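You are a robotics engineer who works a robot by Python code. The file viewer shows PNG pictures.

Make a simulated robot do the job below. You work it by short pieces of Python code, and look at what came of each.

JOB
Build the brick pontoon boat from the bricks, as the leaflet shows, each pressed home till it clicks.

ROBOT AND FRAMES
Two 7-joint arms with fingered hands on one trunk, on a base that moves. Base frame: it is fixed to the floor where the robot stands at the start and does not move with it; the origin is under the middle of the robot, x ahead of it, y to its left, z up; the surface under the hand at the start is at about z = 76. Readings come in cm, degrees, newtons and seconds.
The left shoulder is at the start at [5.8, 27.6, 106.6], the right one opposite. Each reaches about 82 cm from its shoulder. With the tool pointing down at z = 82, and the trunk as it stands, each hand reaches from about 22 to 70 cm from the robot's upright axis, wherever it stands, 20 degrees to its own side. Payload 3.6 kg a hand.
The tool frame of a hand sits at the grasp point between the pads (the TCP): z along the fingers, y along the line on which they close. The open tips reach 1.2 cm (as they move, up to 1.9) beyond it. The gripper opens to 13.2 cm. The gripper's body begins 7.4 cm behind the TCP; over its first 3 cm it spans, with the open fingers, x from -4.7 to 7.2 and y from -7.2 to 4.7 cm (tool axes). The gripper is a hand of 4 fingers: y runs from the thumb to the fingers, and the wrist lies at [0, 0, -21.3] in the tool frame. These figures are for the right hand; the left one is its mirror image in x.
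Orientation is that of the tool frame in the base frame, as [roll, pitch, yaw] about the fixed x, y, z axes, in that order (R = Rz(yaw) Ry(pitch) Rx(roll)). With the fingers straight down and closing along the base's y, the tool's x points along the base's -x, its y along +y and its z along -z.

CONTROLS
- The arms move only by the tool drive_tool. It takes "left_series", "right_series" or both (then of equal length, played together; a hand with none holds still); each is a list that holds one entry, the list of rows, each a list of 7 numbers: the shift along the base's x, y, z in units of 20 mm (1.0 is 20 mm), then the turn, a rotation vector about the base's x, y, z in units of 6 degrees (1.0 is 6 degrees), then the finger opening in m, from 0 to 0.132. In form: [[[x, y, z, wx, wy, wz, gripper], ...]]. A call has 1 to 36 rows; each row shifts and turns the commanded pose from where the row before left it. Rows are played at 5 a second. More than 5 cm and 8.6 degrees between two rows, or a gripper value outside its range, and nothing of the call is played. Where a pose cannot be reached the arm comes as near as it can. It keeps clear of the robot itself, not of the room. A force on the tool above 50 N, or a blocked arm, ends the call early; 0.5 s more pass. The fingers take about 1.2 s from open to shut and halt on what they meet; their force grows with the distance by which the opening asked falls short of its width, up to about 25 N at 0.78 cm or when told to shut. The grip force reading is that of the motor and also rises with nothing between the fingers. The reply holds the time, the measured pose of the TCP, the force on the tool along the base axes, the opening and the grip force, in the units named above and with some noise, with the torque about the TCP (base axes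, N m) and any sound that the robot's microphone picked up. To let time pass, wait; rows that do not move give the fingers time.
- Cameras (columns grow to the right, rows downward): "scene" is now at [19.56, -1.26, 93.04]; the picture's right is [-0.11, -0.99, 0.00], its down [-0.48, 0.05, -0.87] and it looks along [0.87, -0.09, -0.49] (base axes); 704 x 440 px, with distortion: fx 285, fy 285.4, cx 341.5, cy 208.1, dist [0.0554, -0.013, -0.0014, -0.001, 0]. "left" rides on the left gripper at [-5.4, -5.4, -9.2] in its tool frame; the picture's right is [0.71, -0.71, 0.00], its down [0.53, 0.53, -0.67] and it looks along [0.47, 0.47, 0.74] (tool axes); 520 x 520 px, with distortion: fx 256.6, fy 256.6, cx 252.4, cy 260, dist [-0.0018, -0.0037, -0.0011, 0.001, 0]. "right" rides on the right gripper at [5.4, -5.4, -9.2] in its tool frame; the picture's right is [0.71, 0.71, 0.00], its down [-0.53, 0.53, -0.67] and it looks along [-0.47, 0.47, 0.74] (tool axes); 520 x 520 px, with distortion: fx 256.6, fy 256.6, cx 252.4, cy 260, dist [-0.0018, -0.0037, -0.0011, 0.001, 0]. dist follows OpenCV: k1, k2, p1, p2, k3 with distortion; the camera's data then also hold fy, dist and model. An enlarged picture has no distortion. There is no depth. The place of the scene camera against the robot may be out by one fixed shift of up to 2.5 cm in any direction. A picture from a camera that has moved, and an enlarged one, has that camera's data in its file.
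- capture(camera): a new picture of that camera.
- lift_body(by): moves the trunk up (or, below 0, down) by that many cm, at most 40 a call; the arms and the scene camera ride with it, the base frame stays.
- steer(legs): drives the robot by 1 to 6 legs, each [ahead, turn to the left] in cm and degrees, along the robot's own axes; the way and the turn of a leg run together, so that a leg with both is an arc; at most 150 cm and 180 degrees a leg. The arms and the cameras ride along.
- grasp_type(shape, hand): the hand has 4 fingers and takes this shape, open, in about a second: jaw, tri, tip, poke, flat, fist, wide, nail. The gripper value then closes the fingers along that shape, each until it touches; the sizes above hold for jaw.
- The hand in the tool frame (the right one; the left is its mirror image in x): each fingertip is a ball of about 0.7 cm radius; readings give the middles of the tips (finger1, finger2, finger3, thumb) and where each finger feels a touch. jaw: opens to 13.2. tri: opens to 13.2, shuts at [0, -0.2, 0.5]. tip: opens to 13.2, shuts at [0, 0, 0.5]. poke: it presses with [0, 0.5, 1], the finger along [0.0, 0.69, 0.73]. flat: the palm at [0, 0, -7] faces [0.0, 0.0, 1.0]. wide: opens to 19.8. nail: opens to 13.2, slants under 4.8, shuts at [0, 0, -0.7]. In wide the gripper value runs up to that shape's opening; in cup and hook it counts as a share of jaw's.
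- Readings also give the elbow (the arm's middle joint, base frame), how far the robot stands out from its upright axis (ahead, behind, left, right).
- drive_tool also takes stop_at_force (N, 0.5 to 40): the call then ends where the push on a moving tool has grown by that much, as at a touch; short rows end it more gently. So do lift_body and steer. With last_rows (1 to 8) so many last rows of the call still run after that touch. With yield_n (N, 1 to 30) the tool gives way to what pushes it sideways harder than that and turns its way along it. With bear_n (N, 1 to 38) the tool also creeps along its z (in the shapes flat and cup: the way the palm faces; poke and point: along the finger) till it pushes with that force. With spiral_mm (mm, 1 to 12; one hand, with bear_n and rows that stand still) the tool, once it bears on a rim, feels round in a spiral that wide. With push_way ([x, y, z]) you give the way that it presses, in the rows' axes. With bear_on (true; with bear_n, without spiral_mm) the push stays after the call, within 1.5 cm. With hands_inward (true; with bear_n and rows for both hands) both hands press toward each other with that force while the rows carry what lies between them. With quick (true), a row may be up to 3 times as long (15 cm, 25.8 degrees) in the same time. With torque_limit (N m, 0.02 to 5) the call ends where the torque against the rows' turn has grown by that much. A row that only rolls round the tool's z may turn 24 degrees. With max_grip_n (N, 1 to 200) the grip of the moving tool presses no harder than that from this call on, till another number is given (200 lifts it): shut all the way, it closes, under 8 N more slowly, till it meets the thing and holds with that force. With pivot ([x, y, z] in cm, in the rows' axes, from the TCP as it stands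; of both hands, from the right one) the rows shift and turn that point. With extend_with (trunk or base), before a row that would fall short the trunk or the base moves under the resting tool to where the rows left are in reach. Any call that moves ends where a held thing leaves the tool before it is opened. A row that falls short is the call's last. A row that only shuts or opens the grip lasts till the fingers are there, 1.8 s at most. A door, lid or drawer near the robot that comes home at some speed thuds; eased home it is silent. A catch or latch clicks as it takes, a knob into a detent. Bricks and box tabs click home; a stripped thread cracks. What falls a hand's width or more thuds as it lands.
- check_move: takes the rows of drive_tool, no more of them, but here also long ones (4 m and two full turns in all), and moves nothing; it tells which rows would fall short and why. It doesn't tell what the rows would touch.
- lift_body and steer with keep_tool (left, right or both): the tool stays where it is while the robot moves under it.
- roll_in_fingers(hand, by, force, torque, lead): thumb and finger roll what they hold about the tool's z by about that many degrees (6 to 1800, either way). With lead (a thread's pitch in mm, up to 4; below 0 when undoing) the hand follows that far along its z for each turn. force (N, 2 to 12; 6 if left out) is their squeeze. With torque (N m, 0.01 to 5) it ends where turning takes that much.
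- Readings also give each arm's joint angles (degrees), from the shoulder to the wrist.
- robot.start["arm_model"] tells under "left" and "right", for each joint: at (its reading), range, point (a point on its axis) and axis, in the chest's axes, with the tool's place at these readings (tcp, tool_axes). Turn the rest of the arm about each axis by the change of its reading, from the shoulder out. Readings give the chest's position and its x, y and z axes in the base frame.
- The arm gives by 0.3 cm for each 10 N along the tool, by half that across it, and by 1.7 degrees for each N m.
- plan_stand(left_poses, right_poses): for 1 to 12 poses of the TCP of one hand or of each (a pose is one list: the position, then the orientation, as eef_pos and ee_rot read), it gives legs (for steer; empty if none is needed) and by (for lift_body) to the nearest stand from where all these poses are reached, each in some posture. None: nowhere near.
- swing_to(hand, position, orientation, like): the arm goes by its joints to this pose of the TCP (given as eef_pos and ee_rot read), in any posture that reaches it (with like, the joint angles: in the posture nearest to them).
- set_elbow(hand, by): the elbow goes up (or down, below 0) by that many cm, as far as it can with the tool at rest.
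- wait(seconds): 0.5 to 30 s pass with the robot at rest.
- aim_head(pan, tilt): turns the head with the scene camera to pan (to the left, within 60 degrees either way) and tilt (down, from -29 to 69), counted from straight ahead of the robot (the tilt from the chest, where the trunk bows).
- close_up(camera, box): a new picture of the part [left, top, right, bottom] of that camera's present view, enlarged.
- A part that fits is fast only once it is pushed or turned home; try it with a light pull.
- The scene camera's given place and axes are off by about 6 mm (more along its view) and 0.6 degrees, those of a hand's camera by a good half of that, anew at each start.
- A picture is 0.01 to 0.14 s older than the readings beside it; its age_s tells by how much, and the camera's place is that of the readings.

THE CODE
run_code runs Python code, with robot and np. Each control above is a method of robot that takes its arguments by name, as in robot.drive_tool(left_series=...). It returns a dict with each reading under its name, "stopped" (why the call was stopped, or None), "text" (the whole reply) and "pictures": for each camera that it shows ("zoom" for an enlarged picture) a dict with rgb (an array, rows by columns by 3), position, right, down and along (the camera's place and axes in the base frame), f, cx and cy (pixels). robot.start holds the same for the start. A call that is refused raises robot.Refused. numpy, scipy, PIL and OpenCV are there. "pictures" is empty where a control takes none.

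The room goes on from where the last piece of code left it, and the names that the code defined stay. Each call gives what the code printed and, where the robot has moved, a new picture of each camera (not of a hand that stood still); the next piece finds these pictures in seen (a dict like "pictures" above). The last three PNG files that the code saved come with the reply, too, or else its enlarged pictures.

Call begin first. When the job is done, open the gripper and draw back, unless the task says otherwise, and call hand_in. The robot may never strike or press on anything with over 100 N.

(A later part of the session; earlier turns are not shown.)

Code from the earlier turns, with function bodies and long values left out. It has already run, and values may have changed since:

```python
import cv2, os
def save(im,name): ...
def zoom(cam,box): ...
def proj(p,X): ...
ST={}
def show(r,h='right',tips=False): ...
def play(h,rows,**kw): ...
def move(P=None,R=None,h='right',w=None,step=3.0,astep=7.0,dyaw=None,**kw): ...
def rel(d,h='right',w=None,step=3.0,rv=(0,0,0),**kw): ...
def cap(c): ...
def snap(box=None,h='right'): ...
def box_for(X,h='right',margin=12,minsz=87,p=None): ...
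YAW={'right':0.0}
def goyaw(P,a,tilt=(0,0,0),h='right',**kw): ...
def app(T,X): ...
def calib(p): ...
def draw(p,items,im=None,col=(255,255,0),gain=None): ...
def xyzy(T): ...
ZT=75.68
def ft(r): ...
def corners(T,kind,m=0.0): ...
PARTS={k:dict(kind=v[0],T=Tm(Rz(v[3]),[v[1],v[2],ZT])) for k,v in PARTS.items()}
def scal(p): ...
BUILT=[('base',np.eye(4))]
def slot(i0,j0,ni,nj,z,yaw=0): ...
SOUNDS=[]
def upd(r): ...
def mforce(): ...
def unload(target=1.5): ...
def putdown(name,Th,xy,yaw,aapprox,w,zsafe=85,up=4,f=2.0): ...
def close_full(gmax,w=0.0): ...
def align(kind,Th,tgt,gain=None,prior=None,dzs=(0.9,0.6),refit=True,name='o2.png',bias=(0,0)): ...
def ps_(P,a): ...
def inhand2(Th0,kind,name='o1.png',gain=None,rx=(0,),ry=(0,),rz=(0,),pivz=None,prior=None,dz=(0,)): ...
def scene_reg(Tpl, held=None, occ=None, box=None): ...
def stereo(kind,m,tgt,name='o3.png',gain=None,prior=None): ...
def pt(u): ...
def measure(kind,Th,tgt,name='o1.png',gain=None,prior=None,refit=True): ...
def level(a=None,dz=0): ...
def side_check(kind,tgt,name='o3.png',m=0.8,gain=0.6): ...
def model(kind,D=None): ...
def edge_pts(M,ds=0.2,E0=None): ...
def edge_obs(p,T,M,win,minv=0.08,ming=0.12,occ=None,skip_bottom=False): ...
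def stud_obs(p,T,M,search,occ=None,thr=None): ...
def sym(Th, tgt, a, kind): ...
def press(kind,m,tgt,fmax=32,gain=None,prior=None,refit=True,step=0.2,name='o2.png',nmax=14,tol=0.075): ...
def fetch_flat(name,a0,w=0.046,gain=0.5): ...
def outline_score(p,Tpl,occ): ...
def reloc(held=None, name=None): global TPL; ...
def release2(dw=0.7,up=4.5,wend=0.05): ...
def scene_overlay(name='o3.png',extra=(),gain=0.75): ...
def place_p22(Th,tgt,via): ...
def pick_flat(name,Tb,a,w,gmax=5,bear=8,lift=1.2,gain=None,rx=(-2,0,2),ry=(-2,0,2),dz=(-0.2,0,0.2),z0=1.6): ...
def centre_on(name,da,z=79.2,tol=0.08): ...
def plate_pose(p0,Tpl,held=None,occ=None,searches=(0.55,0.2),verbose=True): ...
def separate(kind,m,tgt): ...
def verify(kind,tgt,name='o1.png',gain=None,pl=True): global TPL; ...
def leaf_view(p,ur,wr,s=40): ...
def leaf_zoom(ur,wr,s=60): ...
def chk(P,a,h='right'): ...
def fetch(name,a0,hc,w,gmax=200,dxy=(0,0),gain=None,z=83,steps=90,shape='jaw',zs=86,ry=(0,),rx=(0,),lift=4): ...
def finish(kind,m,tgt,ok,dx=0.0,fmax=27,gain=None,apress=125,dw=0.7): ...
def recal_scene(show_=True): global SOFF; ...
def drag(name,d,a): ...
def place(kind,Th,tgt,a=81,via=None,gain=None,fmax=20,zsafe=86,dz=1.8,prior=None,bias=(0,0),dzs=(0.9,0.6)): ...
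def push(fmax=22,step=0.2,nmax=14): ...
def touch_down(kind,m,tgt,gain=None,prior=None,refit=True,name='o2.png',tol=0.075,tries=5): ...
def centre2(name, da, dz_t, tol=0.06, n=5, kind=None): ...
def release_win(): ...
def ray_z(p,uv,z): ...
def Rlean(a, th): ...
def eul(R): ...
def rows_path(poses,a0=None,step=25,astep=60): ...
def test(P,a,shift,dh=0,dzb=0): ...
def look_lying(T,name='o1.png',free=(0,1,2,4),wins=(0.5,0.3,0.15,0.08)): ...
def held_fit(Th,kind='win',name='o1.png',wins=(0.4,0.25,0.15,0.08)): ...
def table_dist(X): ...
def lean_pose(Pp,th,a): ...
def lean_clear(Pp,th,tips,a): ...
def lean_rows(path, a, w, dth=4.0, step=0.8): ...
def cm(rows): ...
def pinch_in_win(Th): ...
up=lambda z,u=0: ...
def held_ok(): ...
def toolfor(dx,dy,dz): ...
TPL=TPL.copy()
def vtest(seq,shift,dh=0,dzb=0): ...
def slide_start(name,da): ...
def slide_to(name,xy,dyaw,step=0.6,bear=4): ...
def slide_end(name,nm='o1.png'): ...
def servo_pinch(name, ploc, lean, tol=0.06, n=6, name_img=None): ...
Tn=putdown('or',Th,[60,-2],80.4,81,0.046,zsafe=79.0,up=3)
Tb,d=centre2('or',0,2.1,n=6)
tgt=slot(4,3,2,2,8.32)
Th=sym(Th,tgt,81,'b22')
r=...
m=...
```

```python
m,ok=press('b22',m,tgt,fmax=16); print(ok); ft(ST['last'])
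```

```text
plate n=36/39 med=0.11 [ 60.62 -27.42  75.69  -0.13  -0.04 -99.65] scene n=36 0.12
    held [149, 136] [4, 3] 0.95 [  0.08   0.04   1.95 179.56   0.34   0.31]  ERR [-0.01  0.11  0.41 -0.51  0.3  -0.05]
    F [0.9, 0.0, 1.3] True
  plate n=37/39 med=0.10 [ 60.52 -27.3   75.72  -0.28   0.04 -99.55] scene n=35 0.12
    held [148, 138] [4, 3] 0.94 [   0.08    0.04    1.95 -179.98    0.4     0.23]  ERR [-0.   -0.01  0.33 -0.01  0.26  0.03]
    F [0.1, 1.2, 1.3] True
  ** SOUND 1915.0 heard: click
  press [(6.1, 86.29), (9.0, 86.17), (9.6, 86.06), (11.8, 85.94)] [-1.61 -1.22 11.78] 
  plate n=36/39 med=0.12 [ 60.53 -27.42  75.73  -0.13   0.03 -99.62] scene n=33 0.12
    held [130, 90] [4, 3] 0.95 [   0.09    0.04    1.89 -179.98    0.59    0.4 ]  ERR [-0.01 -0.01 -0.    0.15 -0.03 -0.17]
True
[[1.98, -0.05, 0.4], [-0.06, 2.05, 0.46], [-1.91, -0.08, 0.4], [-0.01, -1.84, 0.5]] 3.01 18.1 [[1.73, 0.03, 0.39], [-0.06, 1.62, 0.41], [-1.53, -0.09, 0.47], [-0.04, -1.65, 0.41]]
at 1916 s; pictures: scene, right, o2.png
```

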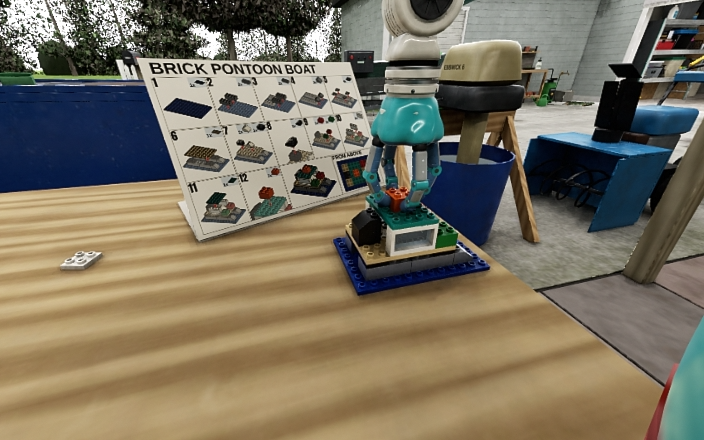

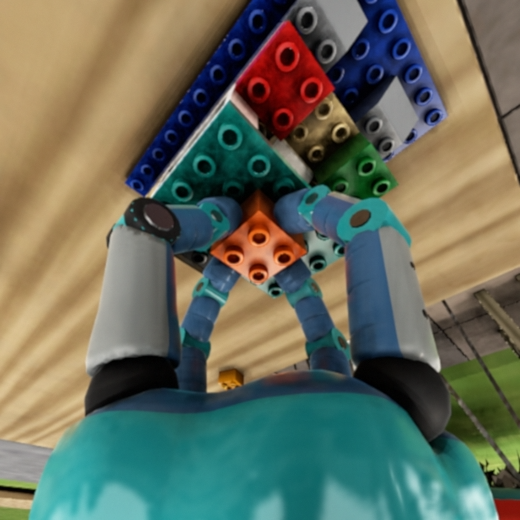

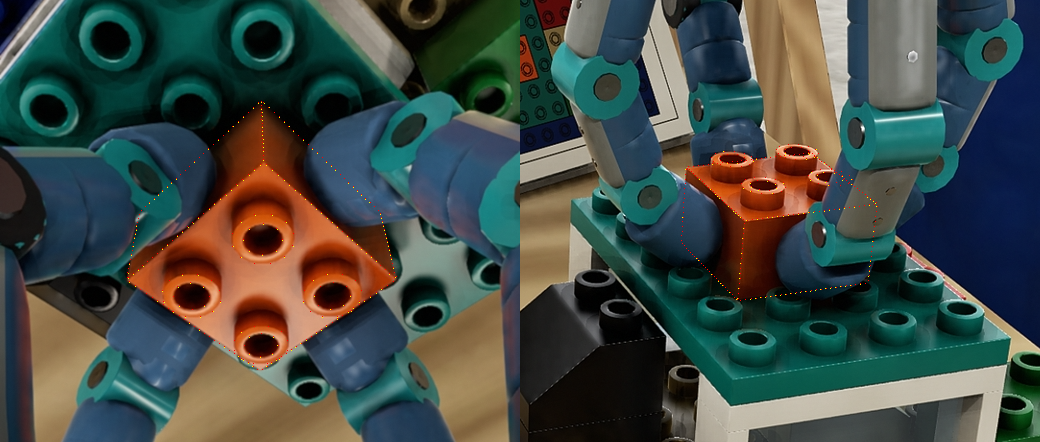

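```python
F=unload(0.6); r=rel([F[0]/70,F[1]/70,0.0]); print(mforce())
r=play('right',[[0,0,0,0,0,0,x] for x in (0.032,0.036,0.039)]+[[0,0,0,0,0,0,0.039]]*4); ft(r); print(r.get('right_mean force'))
r=rel([0,0,2.0],step=0.3,stop_at_force=3); show(r)
if not r['stopped']:
    r=rel([0,0,2.5],step=1.2); r=goyaw(app(TPL,[-0.5,-1.0,17.5]),125,w=0.132); e=verify('b22',tgt,name='o3.png'); BUILT.append(('b22',tgt)); print(xyzy(TPL),len(BUILT),len(SOUNDS),SOUNDS)
    pw=calib(snap()); X=np.r_[corners(TPL,'base',1.0),app(TPL,[[0,0,11]])]; save(zoom('right',box_for(X,p=pw))['rgb'],'o1.png')
    save(zoom('scene',[320,170,505,305])['rgb'],'o2.png')
```

```text
unloaded [-0.13  0.63 -0.47]
[-0.6   0.26 -0.62]
[[2.3, -0.04, 0.39], [-0.01, 2.41, 0.5], [-2.37, -0.02, 0.49], [-0.01, -2.42, 0.55]] 3.62 0.1 None
[-0.1, 0.0, 0.52]
R [60.73, -25.69, 88.13] [179.9, 0.6, -99.2] F [0.3, 0.7, -0.6] M [-0.02, 0.04, 0.01] w 3.82 gf 0.0 stop None right joints allow a turn about the tool's z of: [90.0, -250.0]
  plate n=49/51 med=0.09 [ 60.55 -27.46  75.77  -0.05   0.05 -99.6 ]
    verify 36 [4, 4] 0.95 [ 0.    0.   -0.01  0.15 -0.06  0.02] corner gaps [-0.01 -0.   -0.01  0.  ]
[ 60.55 -27.46  75.68   0.     0.   -99.6 ] 21 21 [(191.6, 'heard: click'), (237.9, 'heard: click'), (334.9, 'heard: click'), (384.9, 'heard: click'), (549.6, 'heard: click'), (642.4, 'heard: click'), (677.2, 'heard: click'), (725.4, 'heard: click'), (810.6, 'heard: click'), (863.5, 'heard: click'), (978.4, 'heard: click'), (1090.5, 'heard: click'), (1150.8, 'heard: click'), (1223.5, 'heard: click'), (1273.1, 'heard: click'), (1323.2, 'heard: click'), (1377.5, 'heard: click'), (1418.1, 'heard: thud'), (1574.7, 'heard: click'), (1805.4, 'heard: click'), (1915.0, 'heard: click')]
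at 1930 s; pictures: scene, right, o3.png, o1.png, o2.png
```

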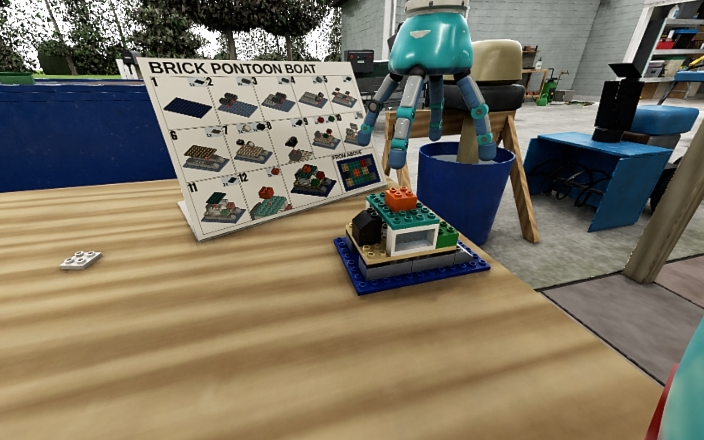

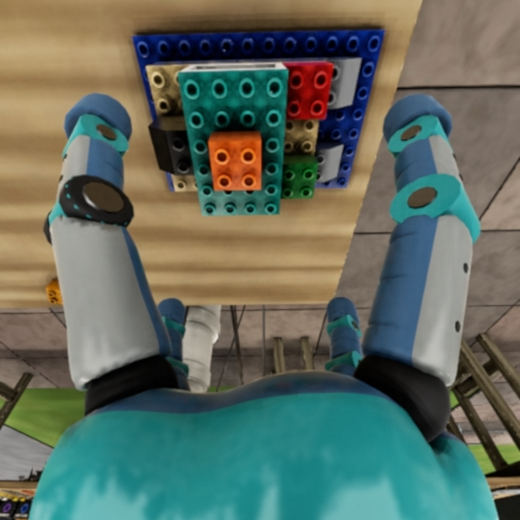

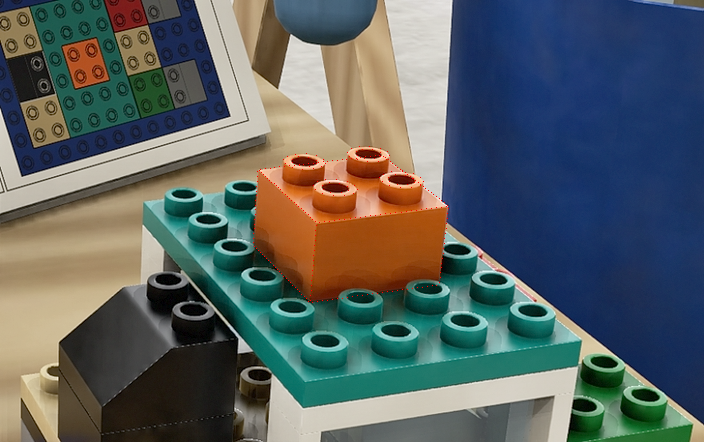

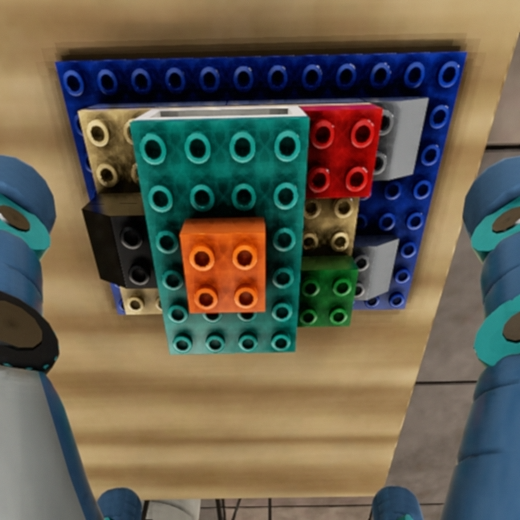

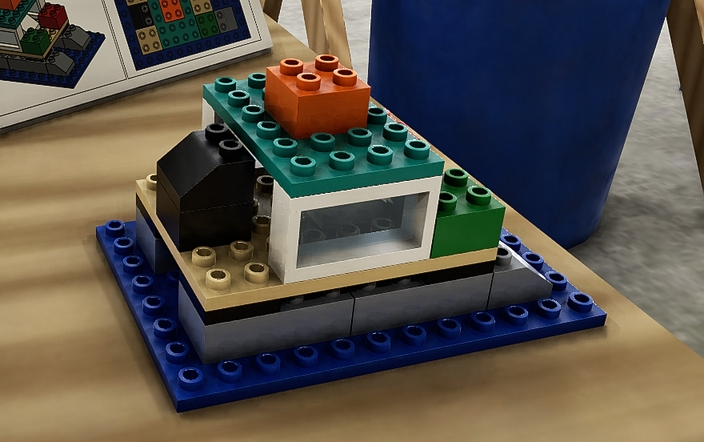

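```python
r=goyaw([58,-18,97],110,w=0.132); show(r)
r=upd(robot.steer(legs=[[-20,0]])); r=goyaw([33,-45,101],90); show(r); print(r['robot x, y, heading'])
r=upd(robot.aim_head(pan=-36,tilt=26)); r=upd(robot.wait(seconds=3))
p=scal(cap('scene')); im=p['rgb'].copy()
for k in ('ye','wp'):
    im=draw(p,[(PARTS[k]['T'],PARTS[k]['kind'])],im=im,col=(255,0,0))
for u in proj(p,np.array([[78.3,1.3,ZT],[86,-40,ZT]])): cv2.circle(im,(int(u[0]),int(u[1])),2,(255,0,0),-1)
save(cv2.resize(im,(1408,880),interpolation=cv2.INTER_CUBIC),'o1.png')
X=np.r_[corners(TPL,'base',1.0),app(TPL,[[0,0,19]])]; save(zoom('scene',box_for(X,'scene',margin=2,p=p))['rgb'],'o2.png')
```

```text
R [57.8, -17.89, 97.0] [179.7, -0.1, -69.9] F [0.2, 0.3, 0.8] M [-0.02, -0.04, -0.02] w 13.09 gf 0.0 stop None right joints allow a turn about the tool's z of: [100.0, -230.0]
R [33.14, -44.72, 100.78] [179.9, 0.3, -90.0] F [-0.1, -0.5, -0.1] M [-0.02, 0.0, -0.01] w 13.09 gf 0.0 stop None right joints allow a turn about the tool's z of: [110.0, -230.0]
[-3.9, -13.01, 31.2]
at 1941 s; pictures: scene, right, left, o1.png, o2.png
```

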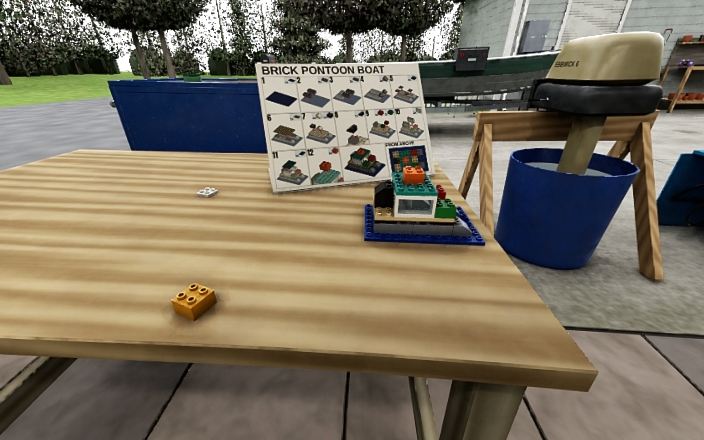

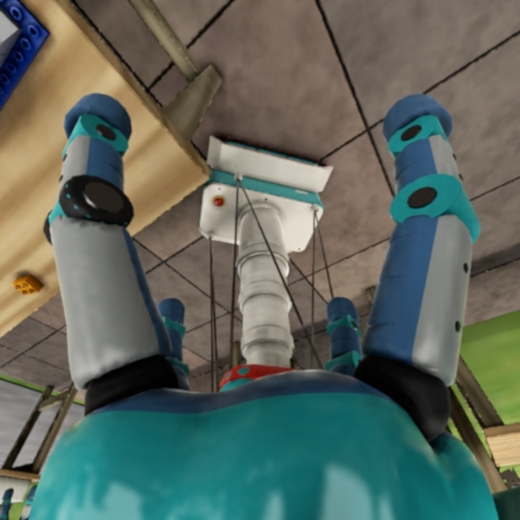

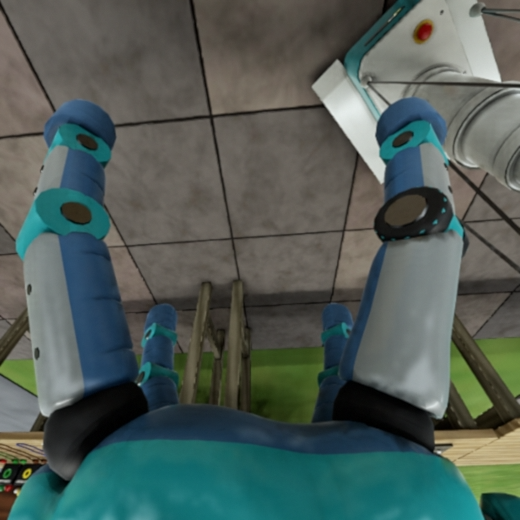

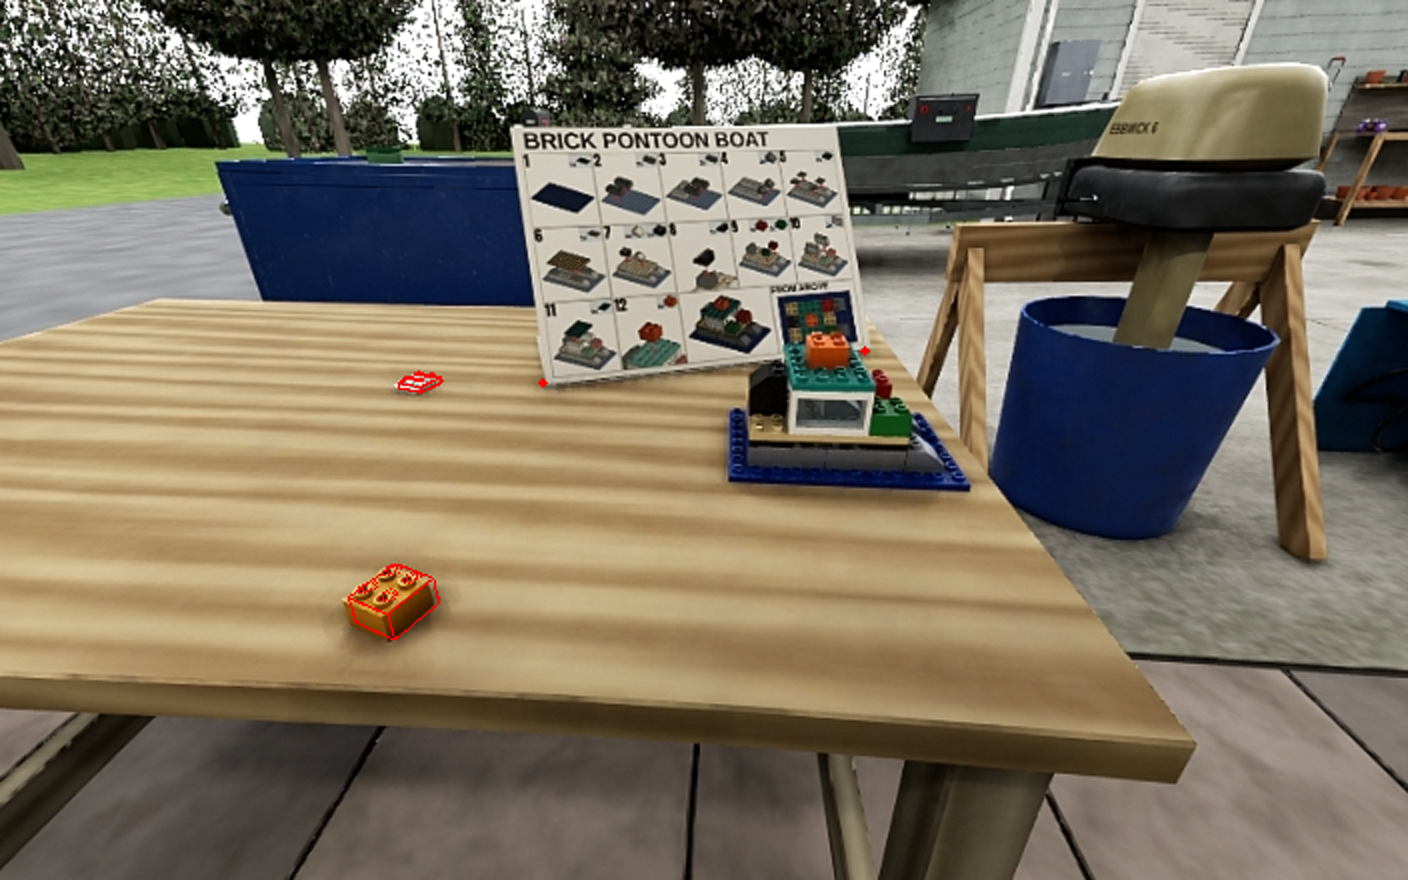

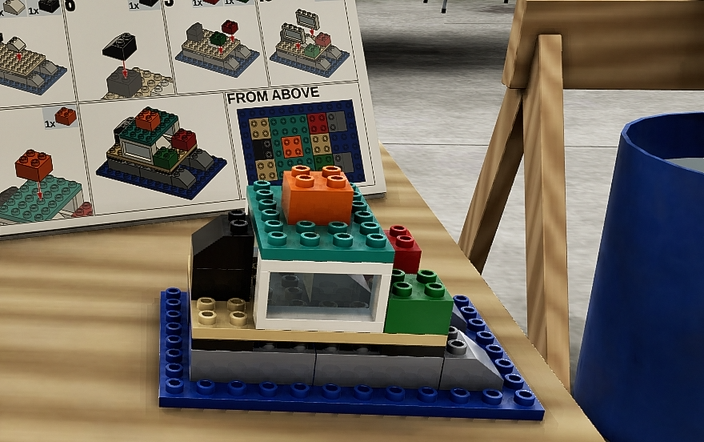

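Request:
hand_in()

```text
Handed in.
```

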